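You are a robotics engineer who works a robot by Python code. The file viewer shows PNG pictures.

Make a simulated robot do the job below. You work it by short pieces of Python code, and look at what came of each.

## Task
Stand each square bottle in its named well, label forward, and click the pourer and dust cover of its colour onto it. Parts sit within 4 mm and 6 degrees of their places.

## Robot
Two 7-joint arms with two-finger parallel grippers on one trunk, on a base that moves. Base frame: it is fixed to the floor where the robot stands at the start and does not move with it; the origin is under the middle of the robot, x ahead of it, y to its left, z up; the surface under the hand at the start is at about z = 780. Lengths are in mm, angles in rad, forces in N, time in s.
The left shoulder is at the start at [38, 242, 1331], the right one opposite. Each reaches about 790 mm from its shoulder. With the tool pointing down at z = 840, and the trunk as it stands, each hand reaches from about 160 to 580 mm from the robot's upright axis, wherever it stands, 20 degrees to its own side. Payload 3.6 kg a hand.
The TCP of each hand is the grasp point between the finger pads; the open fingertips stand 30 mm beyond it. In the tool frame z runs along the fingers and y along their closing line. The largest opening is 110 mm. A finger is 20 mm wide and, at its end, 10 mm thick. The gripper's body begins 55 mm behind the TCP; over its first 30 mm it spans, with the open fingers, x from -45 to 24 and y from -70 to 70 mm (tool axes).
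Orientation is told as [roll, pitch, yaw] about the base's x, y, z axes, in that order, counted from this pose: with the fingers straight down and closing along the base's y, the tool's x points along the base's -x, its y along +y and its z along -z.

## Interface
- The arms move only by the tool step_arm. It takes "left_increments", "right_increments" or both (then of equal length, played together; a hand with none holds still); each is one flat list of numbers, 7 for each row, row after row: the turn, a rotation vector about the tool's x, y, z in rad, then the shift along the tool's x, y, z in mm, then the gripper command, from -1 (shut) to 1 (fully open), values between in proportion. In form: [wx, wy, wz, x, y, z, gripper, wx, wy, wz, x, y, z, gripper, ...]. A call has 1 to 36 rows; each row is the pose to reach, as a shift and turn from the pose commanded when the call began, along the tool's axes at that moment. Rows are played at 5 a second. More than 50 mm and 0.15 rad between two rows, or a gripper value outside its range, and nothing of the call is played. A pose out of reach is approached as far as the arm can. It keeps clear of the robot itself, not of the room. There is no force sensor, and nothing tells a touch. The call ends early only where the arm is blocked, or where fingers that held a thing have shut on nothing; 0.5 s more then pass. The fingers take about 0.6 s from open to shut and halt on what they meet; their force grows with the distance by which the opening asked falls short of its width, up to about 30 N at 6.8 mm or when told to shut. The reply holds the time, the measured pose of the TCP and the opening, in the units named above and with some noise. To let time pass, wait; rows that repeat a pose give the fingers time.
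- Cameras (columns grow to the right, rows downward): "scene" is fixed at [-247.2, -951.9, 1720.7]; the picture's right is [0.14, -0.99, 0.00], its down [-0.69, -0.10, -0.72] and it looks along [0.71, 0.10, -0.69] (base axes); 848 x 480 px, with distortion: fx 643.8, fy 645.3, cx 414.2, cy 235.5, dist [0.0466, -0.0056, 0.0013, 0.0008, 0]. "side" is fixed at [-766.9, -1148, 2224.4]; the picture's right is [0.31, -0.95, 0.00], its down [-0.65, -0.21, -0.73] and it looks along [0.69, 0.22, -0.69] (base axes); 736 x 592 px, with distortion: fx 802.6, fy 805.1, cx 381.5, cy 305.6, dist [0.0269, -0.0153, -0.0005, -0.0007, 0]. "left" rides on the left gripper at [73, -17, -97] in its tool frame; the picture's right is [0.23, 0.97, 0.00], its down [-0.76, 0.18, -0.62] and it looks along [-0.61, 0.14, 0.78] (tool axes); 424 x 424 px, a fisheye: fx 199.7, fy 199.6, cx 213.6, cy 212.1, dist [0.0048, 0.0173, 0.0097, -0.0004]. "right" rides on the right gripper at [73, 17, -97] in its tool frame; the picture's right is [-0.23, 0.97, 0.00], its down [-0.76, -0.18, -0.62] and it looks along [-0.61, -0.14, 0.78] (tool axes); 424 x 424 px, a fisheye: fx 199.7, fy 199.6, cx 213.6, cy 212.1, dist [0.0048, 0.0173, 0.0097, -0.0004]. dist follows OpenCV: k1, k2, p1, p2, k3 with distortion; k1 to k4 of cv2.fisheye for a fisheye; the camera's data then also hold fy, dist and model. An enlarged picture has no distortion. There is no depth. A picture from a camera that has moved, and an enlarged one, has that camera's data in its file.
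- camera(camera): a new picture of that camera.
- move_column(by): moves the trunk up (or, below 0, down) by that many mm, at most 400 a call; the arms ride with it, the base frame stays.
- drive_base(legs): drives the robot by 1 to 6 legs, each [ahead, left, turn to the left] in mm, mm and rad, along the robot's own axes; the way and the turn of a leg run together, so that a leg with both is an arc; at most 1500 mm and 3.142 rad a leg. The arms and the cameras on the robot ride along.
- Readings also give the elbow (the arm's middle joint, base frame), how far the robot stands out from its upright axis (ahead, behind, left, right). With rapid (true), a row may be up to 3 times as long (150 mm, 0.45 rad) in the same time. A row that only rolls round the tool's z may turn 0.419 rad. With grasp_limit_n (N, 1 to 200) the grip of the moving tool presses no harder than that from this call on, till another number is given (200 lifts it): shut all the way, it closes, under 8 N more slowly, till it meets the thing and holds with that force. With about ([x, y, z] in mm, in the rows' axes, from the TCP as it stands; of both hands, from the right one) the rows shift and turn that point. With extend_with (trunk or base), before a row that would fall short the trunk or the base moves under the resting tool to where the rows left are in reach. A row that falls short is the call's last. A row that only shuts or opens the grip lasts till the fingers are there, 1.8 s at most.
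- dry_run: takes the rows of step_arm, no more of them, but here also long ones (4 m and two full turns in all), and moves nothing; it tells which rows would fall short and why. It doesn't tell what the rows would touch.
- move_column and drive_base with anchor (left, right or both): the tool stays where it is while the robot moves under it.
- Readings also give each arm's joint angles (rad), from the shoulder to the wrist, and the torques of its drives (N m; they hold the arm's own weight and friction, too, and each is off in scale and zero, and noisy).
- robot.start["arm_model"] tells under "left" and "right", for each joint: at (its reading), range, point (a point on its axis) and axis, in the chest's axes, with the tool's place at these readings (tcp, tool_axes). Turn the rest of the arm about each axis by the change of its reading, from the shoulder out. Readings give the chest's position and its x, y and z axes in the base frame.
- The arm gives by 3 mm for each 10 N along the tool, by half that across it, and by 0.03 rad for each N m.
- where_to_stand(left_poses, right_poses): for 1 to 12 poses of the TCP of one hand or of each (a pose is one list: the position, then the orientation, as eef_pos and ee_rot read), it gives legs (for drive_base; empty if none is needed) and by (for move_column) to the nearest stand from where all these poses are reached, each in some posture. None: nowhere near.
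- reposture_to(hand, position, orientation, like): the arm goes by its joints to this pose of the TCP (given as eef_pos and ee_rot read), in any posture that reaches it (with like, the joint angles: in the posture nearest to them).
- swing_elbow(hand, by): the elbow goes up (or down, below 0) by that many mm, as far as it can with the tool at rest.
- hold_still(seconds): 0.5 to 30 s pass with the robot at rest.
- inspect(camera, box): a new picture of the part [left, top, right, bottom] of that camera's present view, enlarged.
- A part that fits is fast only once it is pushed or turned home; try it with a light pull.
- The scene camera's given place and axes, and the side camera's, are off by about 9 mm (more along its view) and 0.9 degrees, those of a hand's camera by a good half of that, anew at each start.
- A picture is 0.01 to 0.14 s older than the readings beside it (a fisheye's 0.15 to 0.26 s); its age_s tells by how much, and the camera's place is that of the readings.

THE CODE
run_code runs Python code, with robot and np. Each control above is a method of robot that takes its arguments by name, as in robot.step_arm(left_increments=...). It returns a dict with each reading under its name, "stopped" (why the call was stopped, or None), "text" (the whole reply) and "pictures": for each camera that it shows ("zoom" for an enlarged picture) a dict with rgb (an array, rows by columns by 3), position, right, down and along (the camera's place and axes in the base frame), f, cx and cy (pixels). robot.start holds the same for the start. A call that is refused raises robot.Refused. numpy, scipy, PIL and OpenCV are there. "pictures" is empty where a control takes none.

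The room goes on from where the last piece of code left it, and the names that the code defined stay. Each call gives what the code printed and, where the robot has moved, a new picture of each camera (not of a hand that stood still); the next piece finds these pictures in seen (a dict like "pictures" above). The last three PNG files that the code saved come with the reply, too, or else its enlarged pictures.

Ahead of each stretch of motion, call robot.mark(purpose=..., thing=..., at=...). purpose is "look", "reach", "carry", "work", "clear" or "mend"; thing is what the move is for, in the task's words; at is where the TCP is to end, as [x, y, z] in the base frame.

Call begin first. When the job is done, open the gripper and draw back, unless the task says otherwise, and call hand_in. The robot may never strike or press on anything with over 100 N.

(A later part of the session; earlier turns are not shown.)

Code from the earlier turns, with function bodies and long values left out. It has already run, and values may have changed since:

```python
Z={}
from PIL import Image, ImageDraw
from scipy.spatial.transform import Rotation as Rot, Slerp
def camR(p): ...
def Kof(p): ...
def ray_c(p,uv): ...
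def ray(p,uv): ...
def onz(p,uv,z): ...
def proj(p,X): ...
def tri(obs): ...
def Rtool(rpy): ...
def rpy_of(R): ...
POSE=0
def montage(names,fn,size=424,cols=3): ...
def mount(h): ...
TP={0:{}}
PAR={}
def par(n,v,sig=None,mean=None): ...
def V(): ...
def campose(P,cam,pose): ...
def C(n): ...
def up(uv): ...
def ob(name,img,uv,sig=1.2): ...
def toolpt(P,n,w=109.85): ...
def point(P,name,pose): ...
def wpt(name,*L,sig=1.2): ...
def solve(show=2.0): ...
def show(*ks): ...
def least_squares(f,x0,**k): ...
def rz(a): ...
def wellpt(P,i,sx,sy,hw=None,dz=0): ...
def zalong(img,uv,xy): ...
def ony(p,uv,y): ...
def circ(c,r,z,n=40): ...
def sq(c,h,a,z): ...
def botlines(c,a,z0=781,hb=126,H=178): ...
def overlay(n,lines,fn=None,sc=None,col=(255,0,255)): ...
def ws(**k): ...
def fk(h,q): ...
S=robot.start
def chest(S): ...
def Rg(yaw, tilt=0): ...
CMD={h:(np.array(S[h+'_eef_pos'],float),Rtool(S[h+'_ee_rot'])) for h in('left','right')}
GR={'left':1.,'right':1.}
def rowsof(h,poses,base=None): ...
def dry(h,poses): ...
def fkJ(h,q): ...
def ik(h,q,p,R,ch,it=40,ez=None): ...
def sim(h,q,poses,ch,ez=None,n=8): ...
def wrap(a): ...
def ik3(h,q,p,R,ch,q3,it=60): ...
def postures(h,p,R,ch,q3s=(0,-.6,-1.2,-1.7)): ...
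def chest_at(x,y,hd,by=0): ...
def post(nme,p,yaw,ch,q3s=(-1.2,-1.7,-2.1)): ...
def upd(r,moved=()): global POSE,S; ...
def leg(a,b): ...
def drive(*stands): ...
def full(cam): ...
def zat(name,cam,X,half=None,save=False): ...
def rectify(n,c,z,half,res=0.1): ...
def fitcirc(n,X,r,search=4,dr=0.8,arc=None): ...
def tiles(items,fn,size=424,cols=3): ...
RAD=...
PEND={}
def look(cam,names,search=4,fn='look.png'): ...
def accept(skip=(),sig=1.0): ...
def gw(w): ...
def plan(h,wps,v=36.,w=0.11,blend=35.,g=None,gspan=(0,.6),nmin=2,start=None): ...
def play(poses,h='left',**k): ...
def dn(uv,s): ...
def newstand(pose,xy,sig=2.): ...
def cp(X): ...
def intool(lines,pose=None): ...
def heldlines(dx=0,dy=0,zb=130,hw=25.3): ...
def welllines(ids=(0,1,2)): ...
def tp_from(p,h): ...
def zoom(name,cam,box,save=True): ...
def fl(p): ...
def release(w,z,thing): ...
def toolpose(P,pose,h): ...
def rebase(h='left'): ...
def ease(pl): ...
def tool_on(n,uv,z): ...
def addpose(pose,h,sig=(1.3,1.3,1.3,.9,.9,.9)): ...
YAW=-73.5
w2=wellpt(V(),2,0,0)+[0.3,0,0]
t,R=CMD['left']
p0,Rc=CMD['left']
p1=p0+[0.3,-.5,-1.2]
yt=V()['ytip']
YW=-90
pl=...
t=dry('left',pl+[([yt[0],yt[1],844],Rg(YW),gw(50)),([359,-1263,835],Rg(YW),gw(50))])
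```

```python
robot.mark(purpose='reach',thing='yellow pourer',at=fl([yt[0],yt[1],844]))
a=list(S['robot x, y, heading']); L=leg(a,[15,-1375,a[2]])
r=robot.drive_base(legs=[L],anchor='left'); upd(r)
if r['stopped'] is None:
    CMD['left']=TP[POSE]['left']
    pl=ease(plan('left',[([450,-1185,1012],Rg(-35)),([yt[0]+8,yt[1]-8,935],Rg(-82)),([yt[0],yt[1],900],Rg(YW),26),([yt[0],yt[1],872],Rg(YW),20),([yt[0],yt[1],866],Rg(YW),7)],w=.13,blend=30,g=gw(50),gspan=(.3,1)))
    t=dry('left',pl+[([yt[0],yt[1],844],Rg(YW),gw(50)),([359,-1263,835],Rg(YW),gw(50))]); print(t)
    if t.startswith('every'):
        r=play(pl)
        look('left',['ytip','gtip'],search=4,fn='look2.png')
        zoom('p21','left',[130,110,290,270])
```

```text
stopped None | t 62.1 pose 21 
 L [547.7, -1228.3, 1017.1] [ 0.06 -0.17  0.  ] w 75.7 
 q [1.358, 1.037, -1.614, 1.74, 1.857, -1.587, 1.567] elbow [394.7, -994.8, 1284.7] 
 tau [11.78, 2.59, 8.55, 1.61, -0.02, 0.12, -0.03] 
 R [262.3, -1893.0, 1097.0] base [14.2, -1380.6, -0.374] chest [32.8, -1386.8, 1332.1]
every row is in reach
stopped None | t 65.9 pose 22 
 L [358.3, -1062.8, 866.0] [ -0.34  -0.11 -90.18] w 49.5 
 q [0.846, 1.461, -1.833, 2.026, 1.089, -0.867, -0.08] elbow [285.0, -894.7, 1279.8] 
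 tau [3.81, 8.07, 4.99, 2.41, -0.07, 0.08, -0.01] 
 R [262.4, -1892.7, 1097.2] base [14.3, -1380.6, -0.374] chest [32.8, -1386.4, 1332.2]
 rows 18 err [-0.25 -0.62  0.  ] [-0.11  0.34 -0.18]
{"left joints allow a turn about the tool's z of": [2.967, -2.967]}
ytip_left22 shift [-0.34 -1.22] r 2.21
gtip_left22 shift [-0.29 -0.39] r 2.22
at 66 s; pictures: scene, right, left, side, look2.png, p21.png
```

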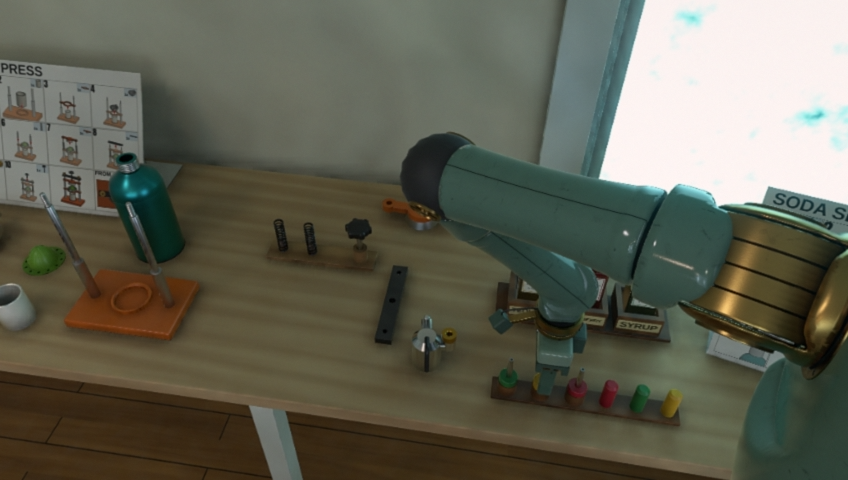

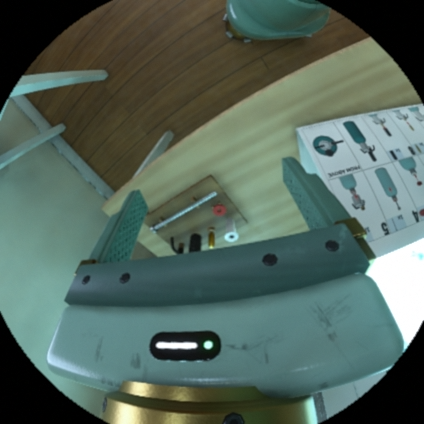

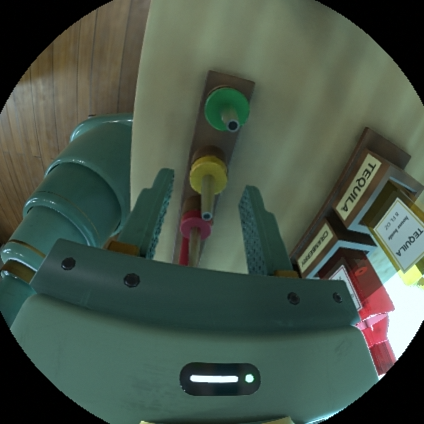

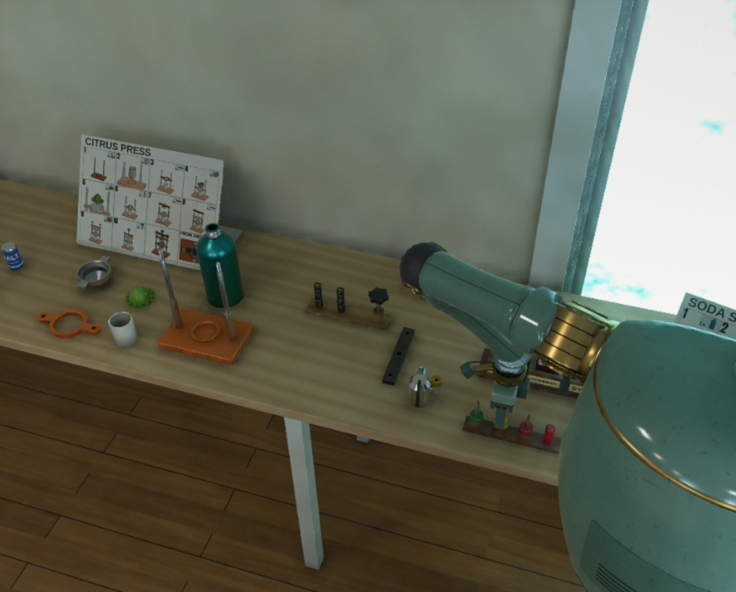

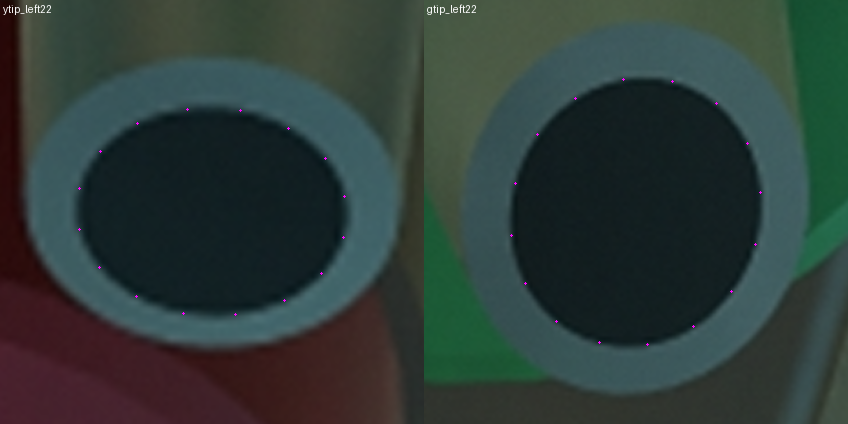

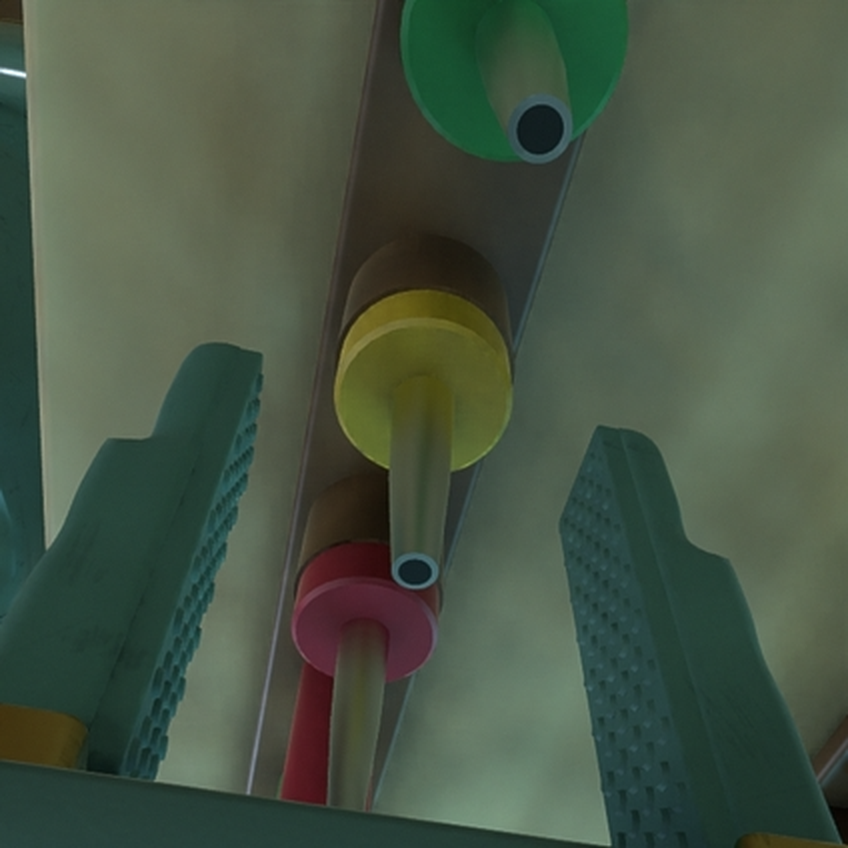

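```python
accept(sig=1.2); RAD.update(gtip=2.2,ytip=2.2,rtip=2.2)
for k,uv in(('f1n',(263,352)),('f2n',(598,427)),('f2f',(559,526))): ob('left:%s:49.5'%k,'p21',up(uv),1.5)
solve(); show('ytip','tp22left','fing','c_left'); yt=V()['ytip']
t,R=toolpose(V(),POSE,'left'); print(t,np.degrees(rpy_of(R)))
n=zat('yc22','left',yt-[0,0,50],half=32)
for z in (820,821,822): print(z,fitcirc(n,[yt[0],yt[1],z],15,1.5,arc=(200,350))[:2])
for z in (811,812,813): print(z,fitcirc(n,[yt[0],yt[1],z],15,1.5,dr=.4,arc=(40,165))[:2])
L=[circ(yt,15,821),circ(yt,14,822),circ(yt,15,812),circ(yt,16.5,812),circ(yt,16.5,788),circ(yt,5.5,822)]
overlay(n,L); overlay('pourers',L,sc=1.5)
```

```text
rms 0.29681058745009087 n 240
ytip [  358.44 -1062.23   866.86] +- [0.45 0.43 1.25]
tp22left [ 0.02  0.    0.1   0.35  0.1  -1.01] +- [1.3  1.3  1.27 0.47 0.5  0.48]
fing [ 9.62  0.81 29.63] +- [0.14 0.23 0.49]
c_left [ 4.39  3.88 -3.73  3.23 -2.9   4.96] +- [0.92 0.78 0.72 0.12 0.35 0.71]
[  358.45 -1061.51   866.18] [ -0.32  -0.05 -90.24]
820 (array([  358.57, -1063.08,   820.  ]), np.float64(15.185796026814561))
821 (array([  358.46, -1062.59,   821.  ]), np.float64(15.03766462703066))
822 (array([  358.37, -1061.98,   822.  ]), np.float64(14.972574381399706))
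811 (array([  358.38, -1062.  ,   811.  ]), np.float64(15.004881040206275))
812 (array([  358.28, -1061.49,   812.  ]), np.float64(14.895597286381417))
813 (array([  358.21, -1061.02,   813.  ]), np.float64(14.822605205841484))
at 66 s; pictures: ov_yc22.png, ov_pourers.png
```

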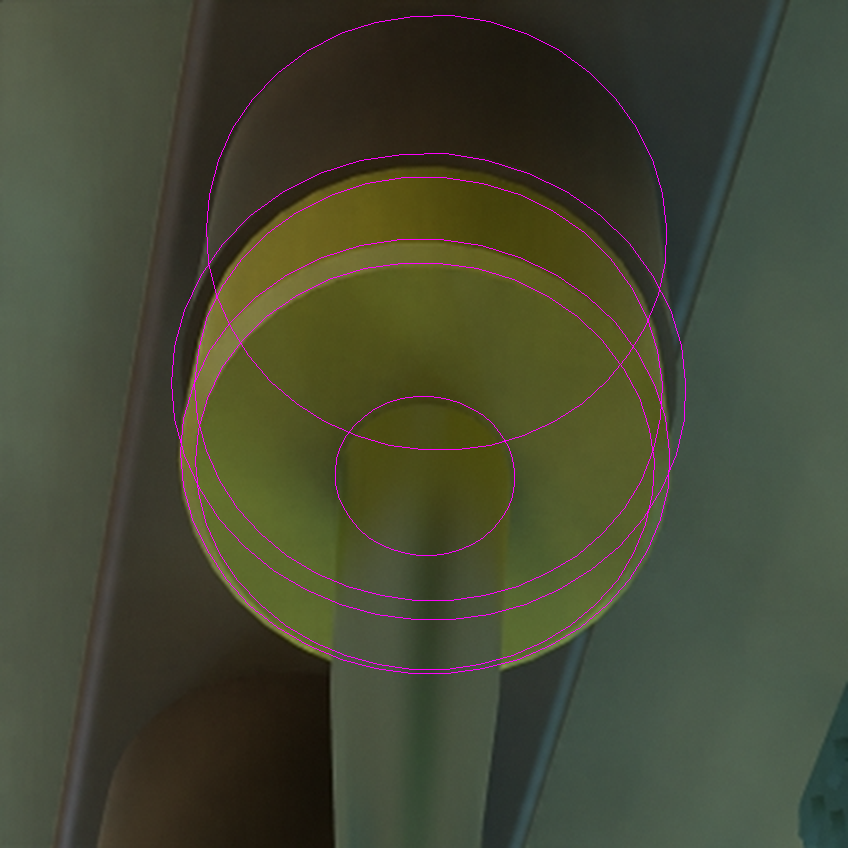

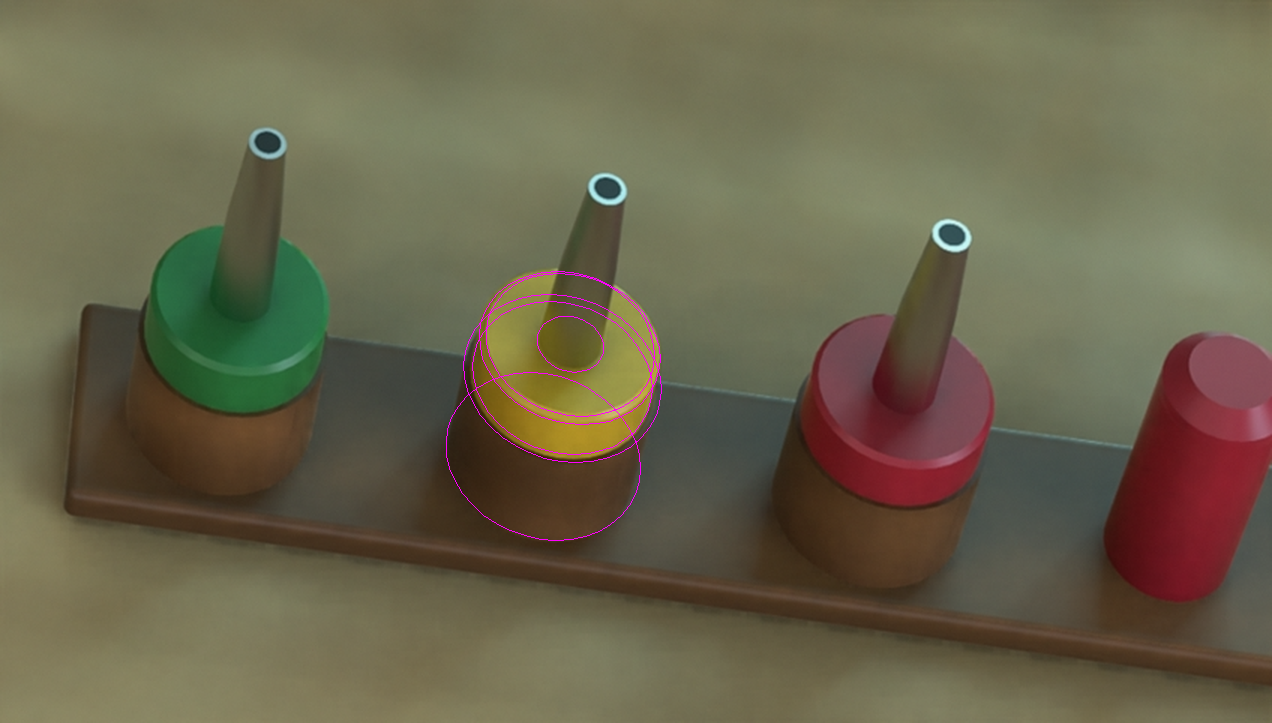

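```python
def rebase(h='left',rot=0.5):
    t,R=toolpose(V(),POSE,h); Rc=CMD[h][1]
    CMD[h]=(t,Rot.from_rotvec(rot*Rot.from_matrix(R@Rc.T).as_rotvec()).as_matrix()@Rc)
rebase()
tgt=np.array([yt[0],yt[1],842.5])
pl=plan('left',[(tgt,Rg(YW),12)],blend=20); pl.append((tgt,Rg(YW),-1))
r=play(pl)
def pourlines(c,ztop):   # tool frame, z down; ztop: top of the collar
    return [circ(c,15,ztop+1),circ(c,14,ztop),circ(c,15,ztop+12),circ(c,5,ztop),circ(c,3,ztop-45),circ(c,9,ztop+32)]
zoom('h23','left',[150,130,270,270],save=False); overlay('h23',intool(pourlines((0,0),20.5)),sc=2)
print(toolpose(V(),POSE,'left')[0])
```

```text
stopped None | t 67.4 pose 23 
 L [357.9, -1064.0, 843.7] [  0.11  -0.11 -90.01] w 28.6 
 q [0.808, 1.398, -1.841, 1.955, 1.026, -0.819, -0.047] elbow [293.8, -902.9, 1266.3] 
 tau [4.41, 8.28, 4.31, 2.4, -0.1, 0.18, -0.03] 
 R [262.4, -1892.8, 1097.1] base [14.3, -1380.6, -0.374] chest [32.9, -1386.5, 1332.2]
 rows 5 err [-0.54 -1.77  1.2 ] [-0.11 -0.11 -0.01]
{"left joints allow a turn about the tool's z of": [3.142, -2.967]}
[  358.87 -1062.66   843.79]
at 67 s; pictures: scene, left, side, ov_h23.png
```

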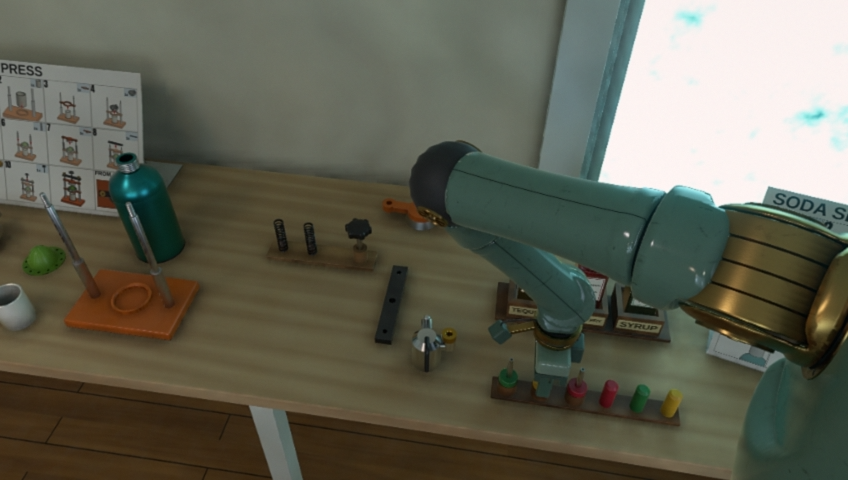

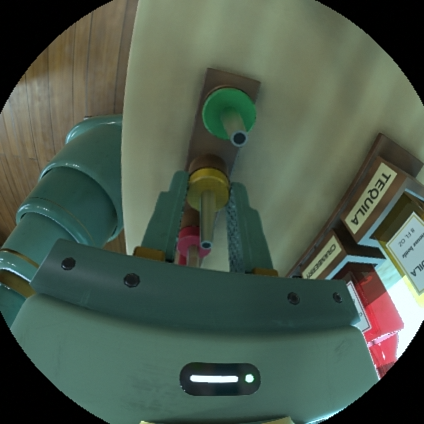

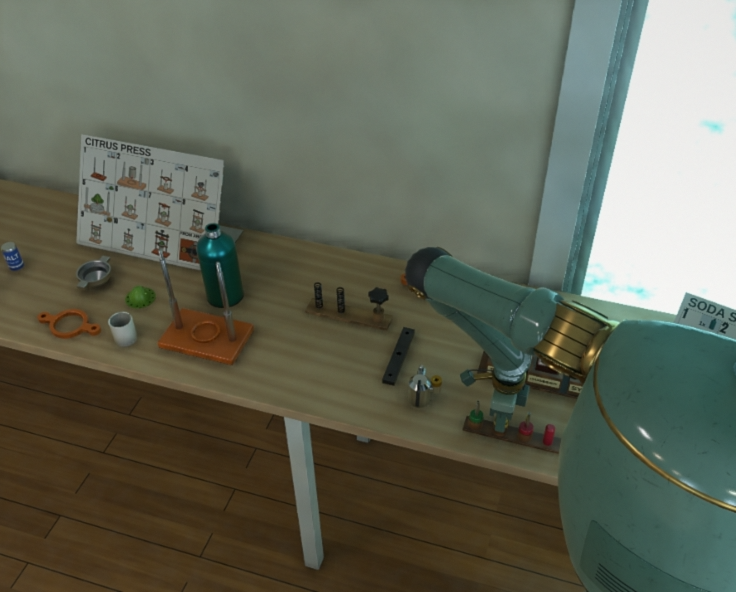

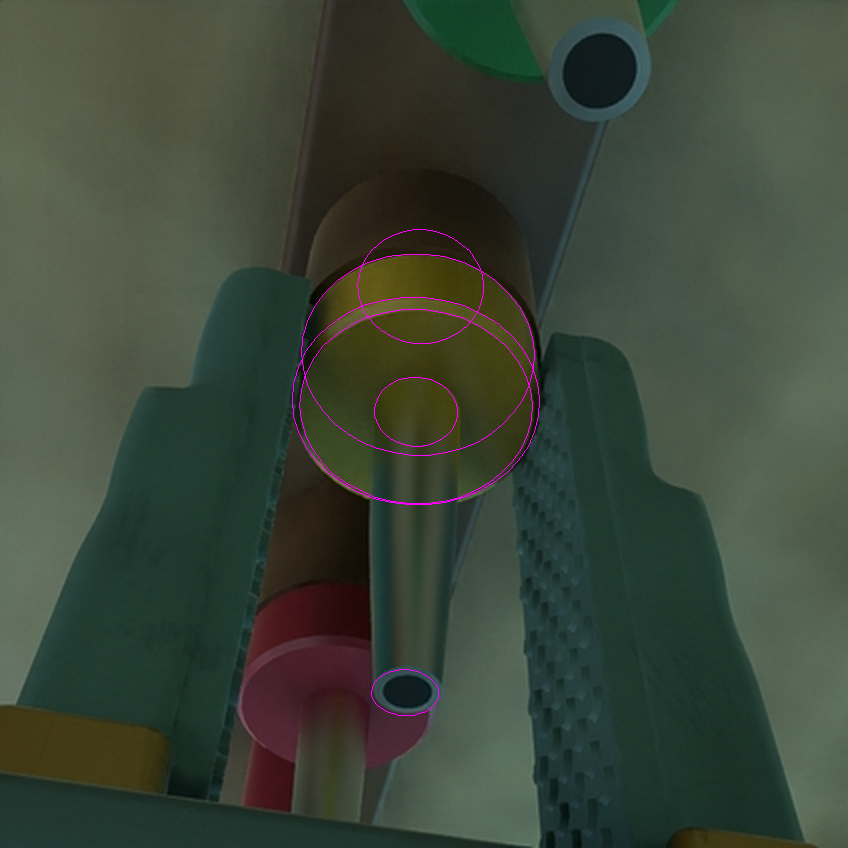

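```python
def carry_small(k,zh,thing,zend,lift=40):
    n=V()[k]; p0=CMD['left'][0]
    pl=ease(plan('left',[(p0+[0,0,lift],Rg(YW),18),(p0+[6,0,lift+45],Rg(YW),32),([n[0]-70,n[1]+(p0[1]-n[1])*.25,zh+12],Rg(YW)),([n[0]-3,n[1],zh+12],Rg(YW),30),([n[0],n[1],zh],Rg(YW),7)],blend=28))
    robot.mark(purpose='carry',thing=thing,at=fl([n[0],n[1],zend]))
    t=dry('left',pl); print(t)
    if t.startswith('every'): return play(pl)
r=carry_small('neck0',1037,'yellow pourer',1000)
def necklines(k): c=V()[k]; return [circ(c,13.5,c[2]),circ(c,10.5,c[2])]
zoom('h24','left',[150,120,280,270],save=False); overlay('h24',intool(pourlines((0,0),20.5))+necklines('neck0'),sc=2.5)
for cam in('scene','side'):
    n=zat('h24'+cam,cam,V()['neck0']+[0,0,15],half=35); overlay(n,intool(pourlines((0,0),20.5))[-1:]+necklines('neck0'),sc=1.3)
```

```text
every row is in reach
stopped None | t 70.5 pose 24 
 L [549.4, -1040.4, 1038.2] [  0.11   0.06 -90.24] w 28.6 
 q [1.283, 1.454, -1.52, 1.693, 1.944, -1.536, -0.508] elbow [305.1, -903.1, 1312.7] 
 tau [7.71, 5.06, 8.7, 1.12, -0.12, 0.2, -0.03] 
 R [262.5, -1892.7, 1097.2] base [14.3, -1380.6, -0.374] chest [33.1, -1386.4, 1331.8]
 rows 15 err [ 0.47 -1.77  1.2 ] [ 0.06 -0.11 -0.24]
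{"left joints allow a turn about the tool's z of": [2.443, -3.491]}
at 71 s; pictures: scene, left, side, ov_h24.png, ov_h24scene.png, ov_h24side.png
```

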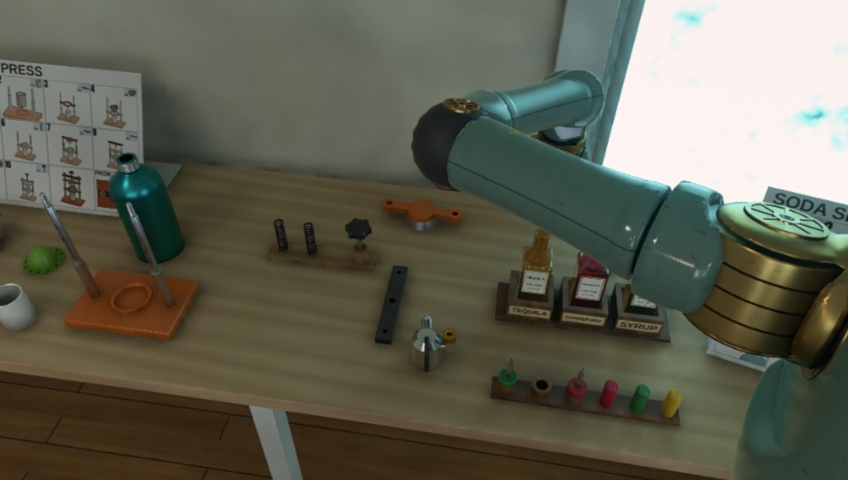

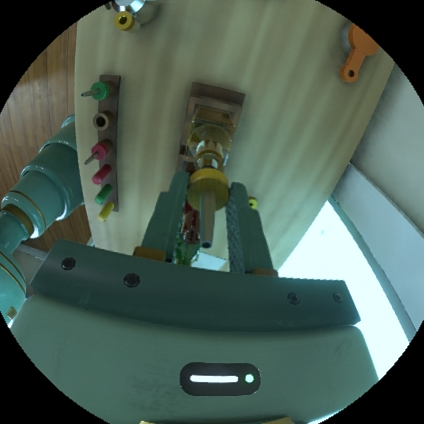

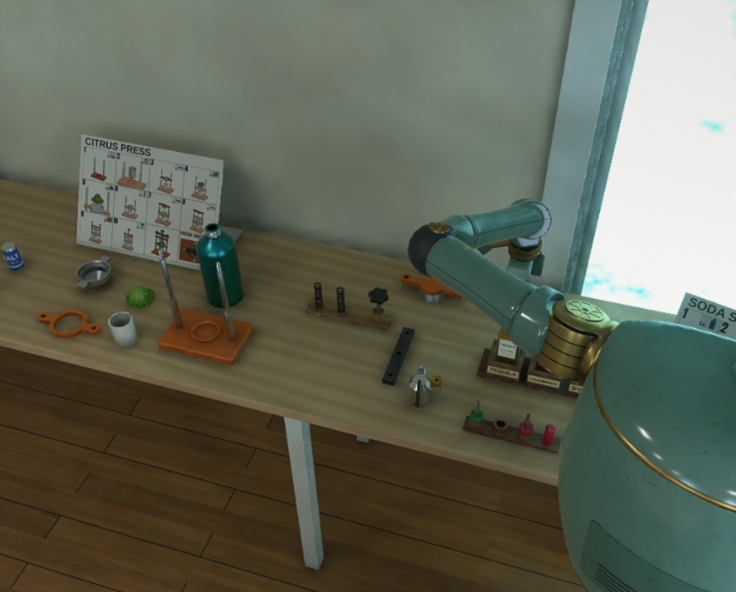

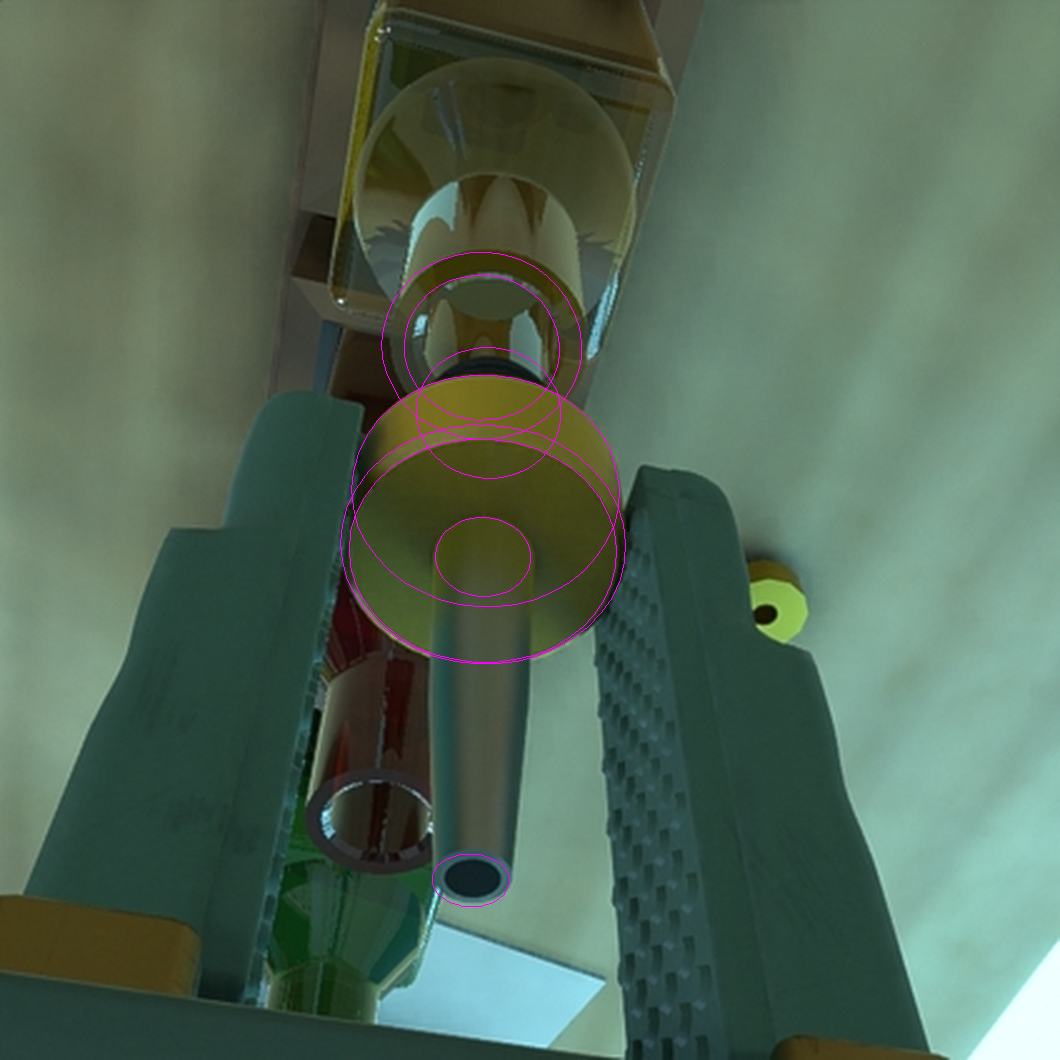

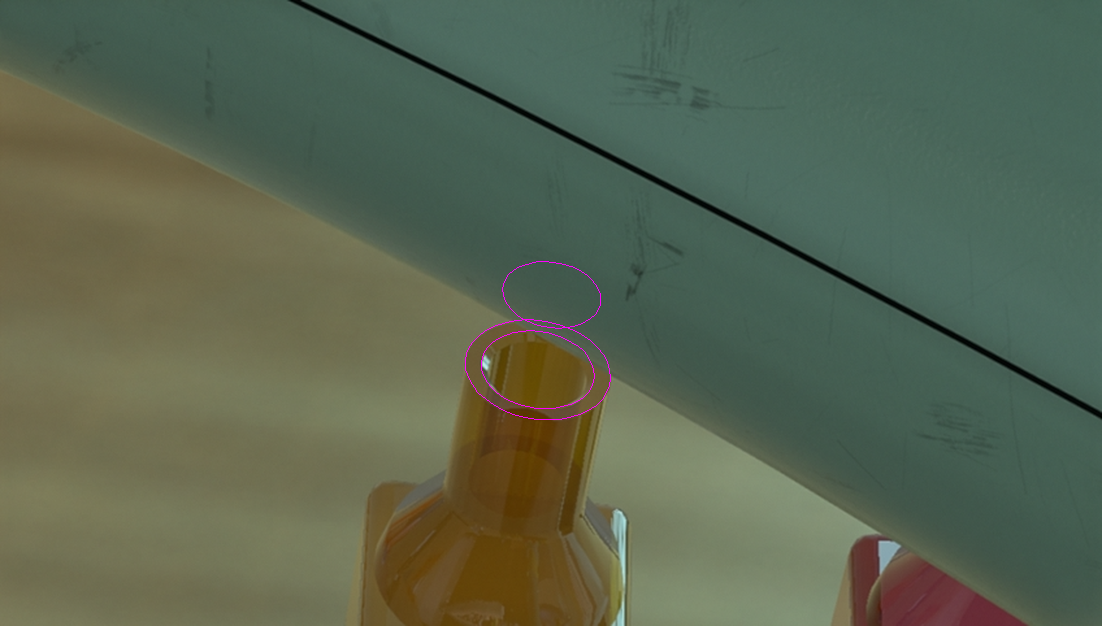

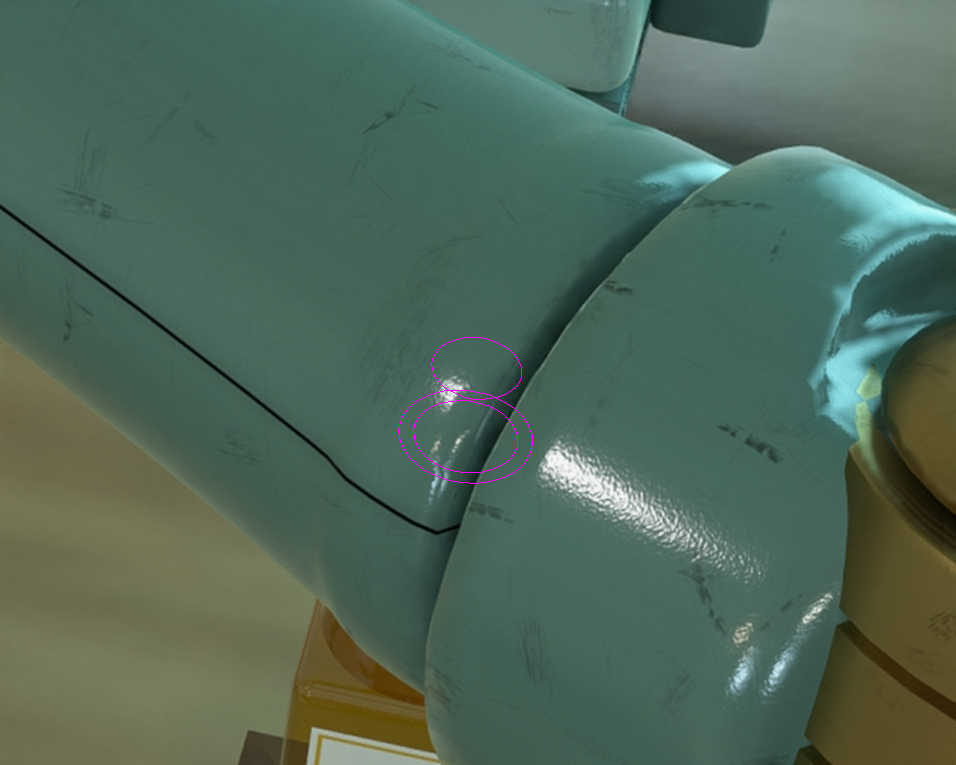

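```python
def fitneck(k):
    X=V()[k]; n=zat('%s_left%d'%(k,POSE),'left',X,half=28); Xc,r,uv=fitcirc(n,X,13.5,2.5,dr=.4,arc=(-5,205))
    print(k,'shift',(Xc-X)[:2],'r',round(r,2)); PEND[n]=(k,uv); return (n,[circ(Xc,r,Xc[2],24)])
def inhand_pourer(zt=21.):
    t,R=toolpose(V(),POSE,'left'); out=[]; it=[]
    for nme,z,rad,arc in(('tip',zt-45,2.2,None),('col',zt+1,15,(195,360))):
        X=t+R@[0,0,z]; n=zat('%s%d'%(nme,POSE),'left',X,half=30); Xc,r,uv=fitcirc(n,X,rad,3,dr=.4,arc=arc); it.append((n,[circ(Xc,r,Xc[2],24)]))
        out.append((n,uv,z)); print(' ',nme,R.T@(Xc-t),'r',round(r,2))
    f=lambda dz:[tool_on(n,uv,z+dz) for n,uv,z in out]
    a,b=f(0);c,e=f(1); dz=-(a[0]-b[0])/((c[0]-e[0])-(a[0]-b[0])); print('  if upright: collar top at',round(zt+dz,1),f(dz))
    return it,f(dz)[1]-[0,0,1]
it=[fitneck('neck0')]; i2,off=inhand_pourer(); tiles(it+i2,'fit.png')
look('left',['gold','oh4','gtip','rtip'],search=3); accept(sig=.8); solve(); show('neck0','tp%dleft'%POSE)
t,R=toolpose(V(),POSE,'left'); print(t,np.degrees(rpy_of(R)),'neck in tool',R.T@(V()['neck0']-t))
```

```text
neck0 shift [0.83 0.79] r 13.34
  tip [ -0.27   0.2  -24.  ] r 2.2
  col [-0.94 -0.08 22.  ] r 14.76
  if upright: collar top at 22.6 [array([ -1.95,   0.52, -22.45]), array([-1.95,  0.1 , 23.55])]
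gold_left24 shift [ 2.19 -0.97] r 5.21
oh4_left24 shift [-0.29 -0.8 ] r 6.55
gtip_left24 shift [2.35 0.05] r 2.14
rtip_left24 shift [2.19 0.56] r 2.14
rms 0.2974767430495697 n 245
neck0 [  549.06 -1038.49   966.65] +- [0.43 0.43 1.25]
tp24left [ 0.44  0.48 -0.25 -0.72  0.11  1.43] +- [1.2  1.11 0.97 0.44 0.48 0.45]
[  549.33 -1038.59  1038.9 ] [  0.06   0.01 -90.25] neck in tool [ 0.09 -0.34 72.25]
at 71 s; pictures: fit.png, look.png
```

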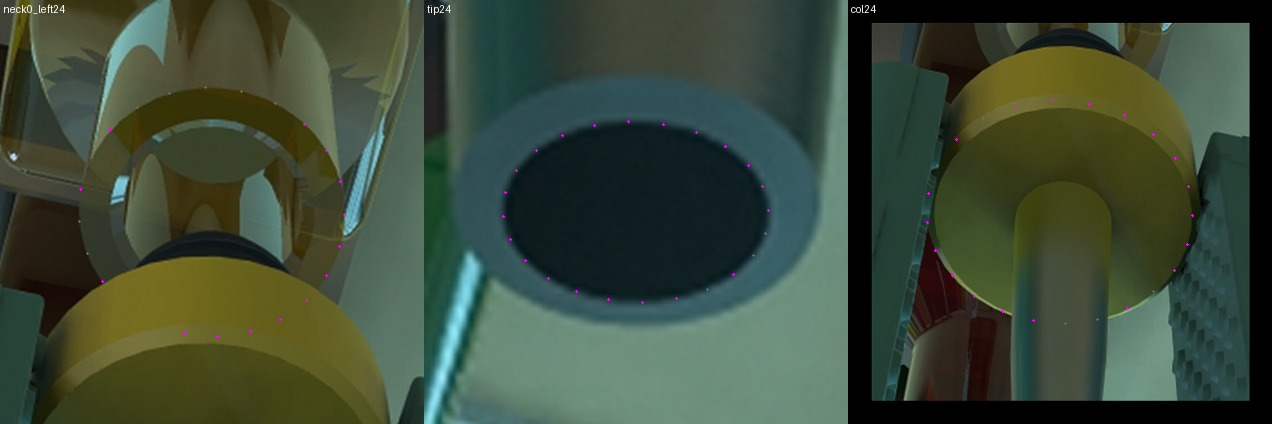

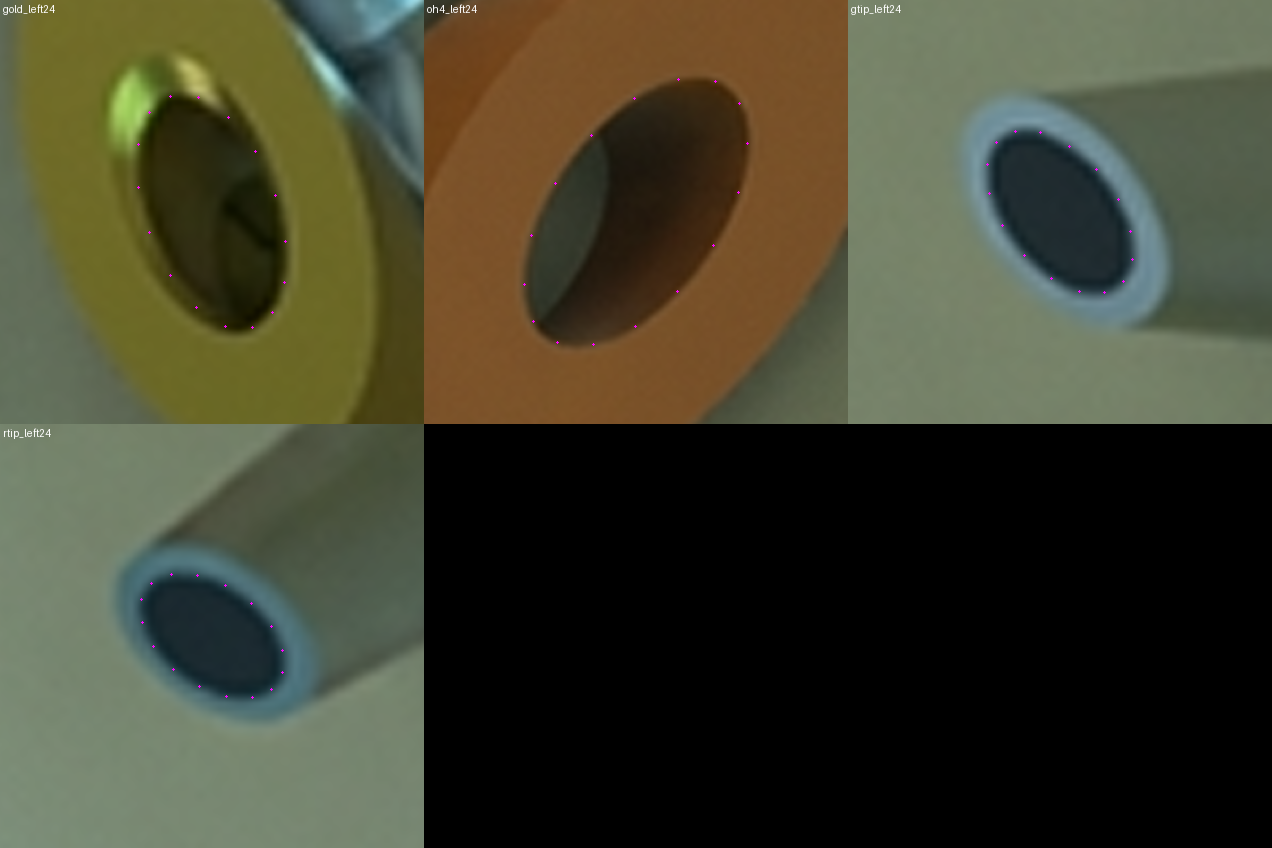

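```python
def force(S1,S0):
    J=fkJ('left',S1['left_joint angles'])[3]; Jv=chest(S1)[1]@J[:3]*0.3
    dt=np.array(S1['left_joint torques'])-np.array(S0['left_joint torques'])
    return np.linalg.lstsq(Jv.T,dt,rcond=None)[0]
rebase(); Sh=S
n0=V()['neck0']; xy=(n0-Rg(YW)@[-0.6,0.1,0])[:2]; zs=n0[2]+33.5
robot.mark(purpose='work',thing='yellow pourer',at=fl([xy[0],xy[1],zs]))
pl=plan('left',[([*xy,zs+26],Rg(YW),8),([*xy,zs+4],Rg(YW),6),([*xy,zs-6],Rg(YW),3)],blend=18)
r=play(pl); print('seat z',zs,'force',force(S,Sh))
zoom('h25','left',[150,120,280,270],save=False); overlay('h25',intool(pourlines((0,0),20.5))[:-1]+necklines('neck0')[:1],sc=2.5)
print(toolpose(V(),POSE,'left')[0])
n=zat('h25s','scene',V()['neck0']+[0,0,15],half=35,save=True)
```

```text
stopped None | t 72.7 pose 25 
 L [549.2, -1038.7, 998.4] [  0.29   0.06 -89.61] w 28.6 
 q [1.203, 1.41, -1.546, 1.632, 1.874, -1.403, -0.555] elbow [314.7, -911.5, 1300.9] 
 tau [4.33, 3.49, 3.99, -0.04, -0.1, 0.1, -0.11] 
 R [260.6, -1893.9, 1096.7] base [14.2, -1380.6, -0.374] chest [30.6, -1386.2, 1330.6]
 rows 10 err [ 0.24 -0.81  4.25] [ 0.06 -0.29  0.39]
{"left joints allow a turn about the tool's z of": [2.443, -3.491]}
seat z 1000.1478673113014 force [  2.75   0.8  -14.89]
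[  549.44 -1038.65   998.4 ]
at 73 s; pictures: scene, left, side, ov_h25.png, h25s.png
```

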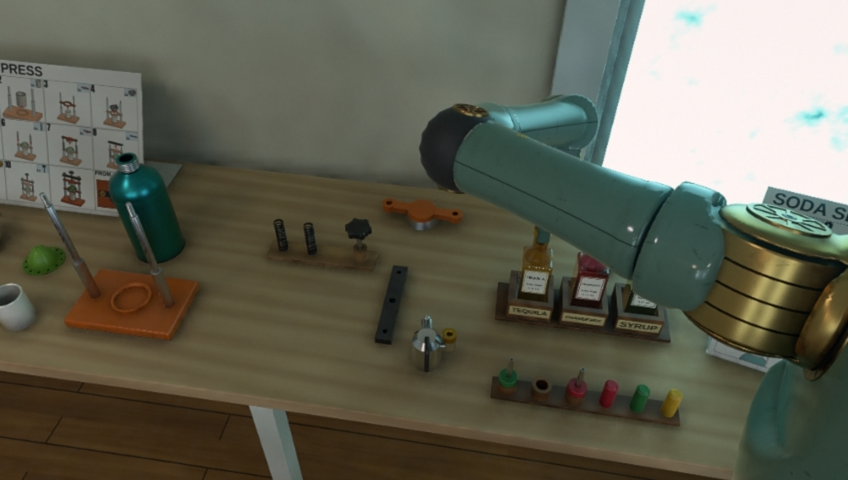

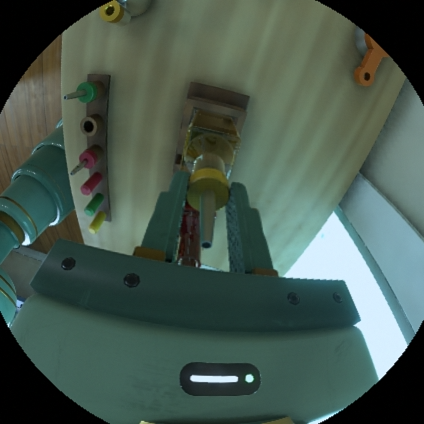

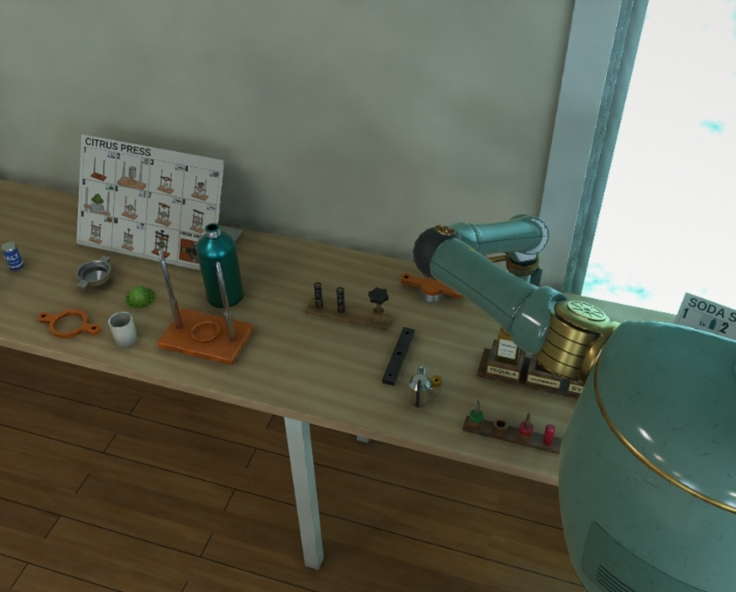

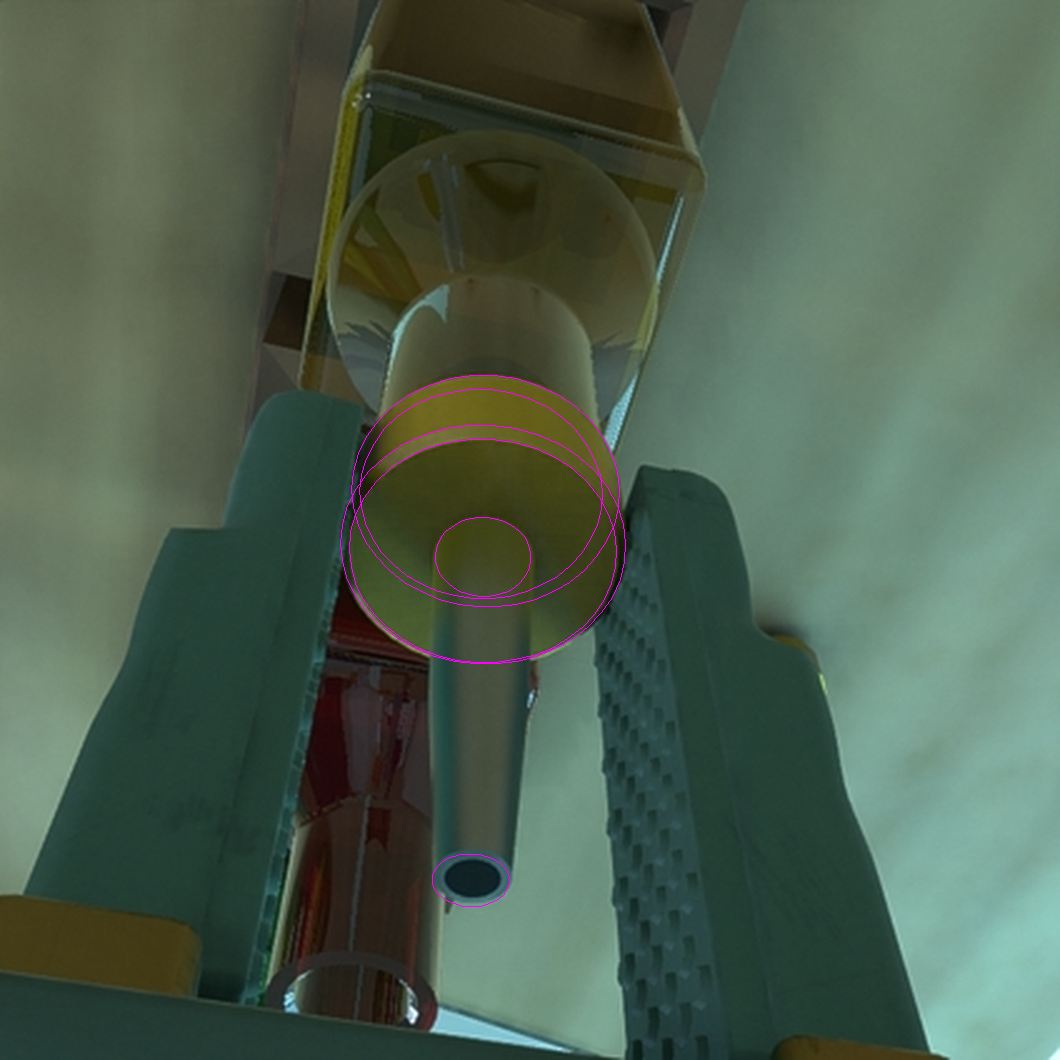

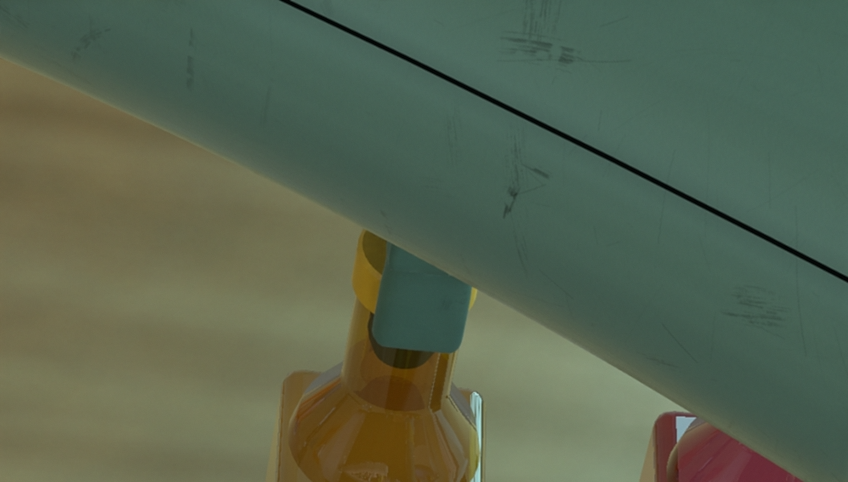

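```python
zc=CMD['left'][0][2]; R_=Rg(YW)
r=play([(np.array([*xy,z]),R_,-1) for z in (zc-2,zc-3.5,zc-1,zc+3.5,zc+7,zc+9,zc+9.3)]); print('force',force(S,Sh))
zoom('h26','left',[150,120,280,270],save=False)
zat('h26s','scene',V()['neck0']+[0,0,15],half=35)
def side_by_side(names,fn,s=1.5):
    ims=[Image.fromarray(Z[n]['rgb']) for n in names]; W=int(ims[0].width*s);H=int(ims[0].height*s)
    M=Image.new('RGB',(W*len(ims),H))
    for i,im in enumerate(ims): M.paste(im.resize((W,H),Image.LANCZOS),(i*W,0))
    M.save(fn)
side_by_side(['h25','h26'],'a.png');side_by_side(['h25s','h26s'],'b.png',.8)
```

```text
stopped None | t 74.3 pose 26 
 L [549.5, -1037.6, 1000.8] [  0.06   0.11 -89.61] w 28.6 
 q [1.203, 1.417, -1.539, 1.641, 1.88, -1.415, -0.552] elbow [311.4, -906.2, 1300.4] 
 tau [9.48, 6.37, 9.12, 1.06, 0.01, 0.08, -0.03] 
 R [263.1, -1893.0, 1098.4] base [14.3, -1380.6, -0.374] chest [34.1, -1385.9, 1330.2]
 rows 7 err [ 0.54  0.29 -2.65] [ 0.11 -0.06  0.39]
{"left joints allow a turn about the tool's z of": [2.443, -3.491]}
force [-1.66  1.13  5.58]
at 74 s; pictures: scene, side, a.png, b.png
```

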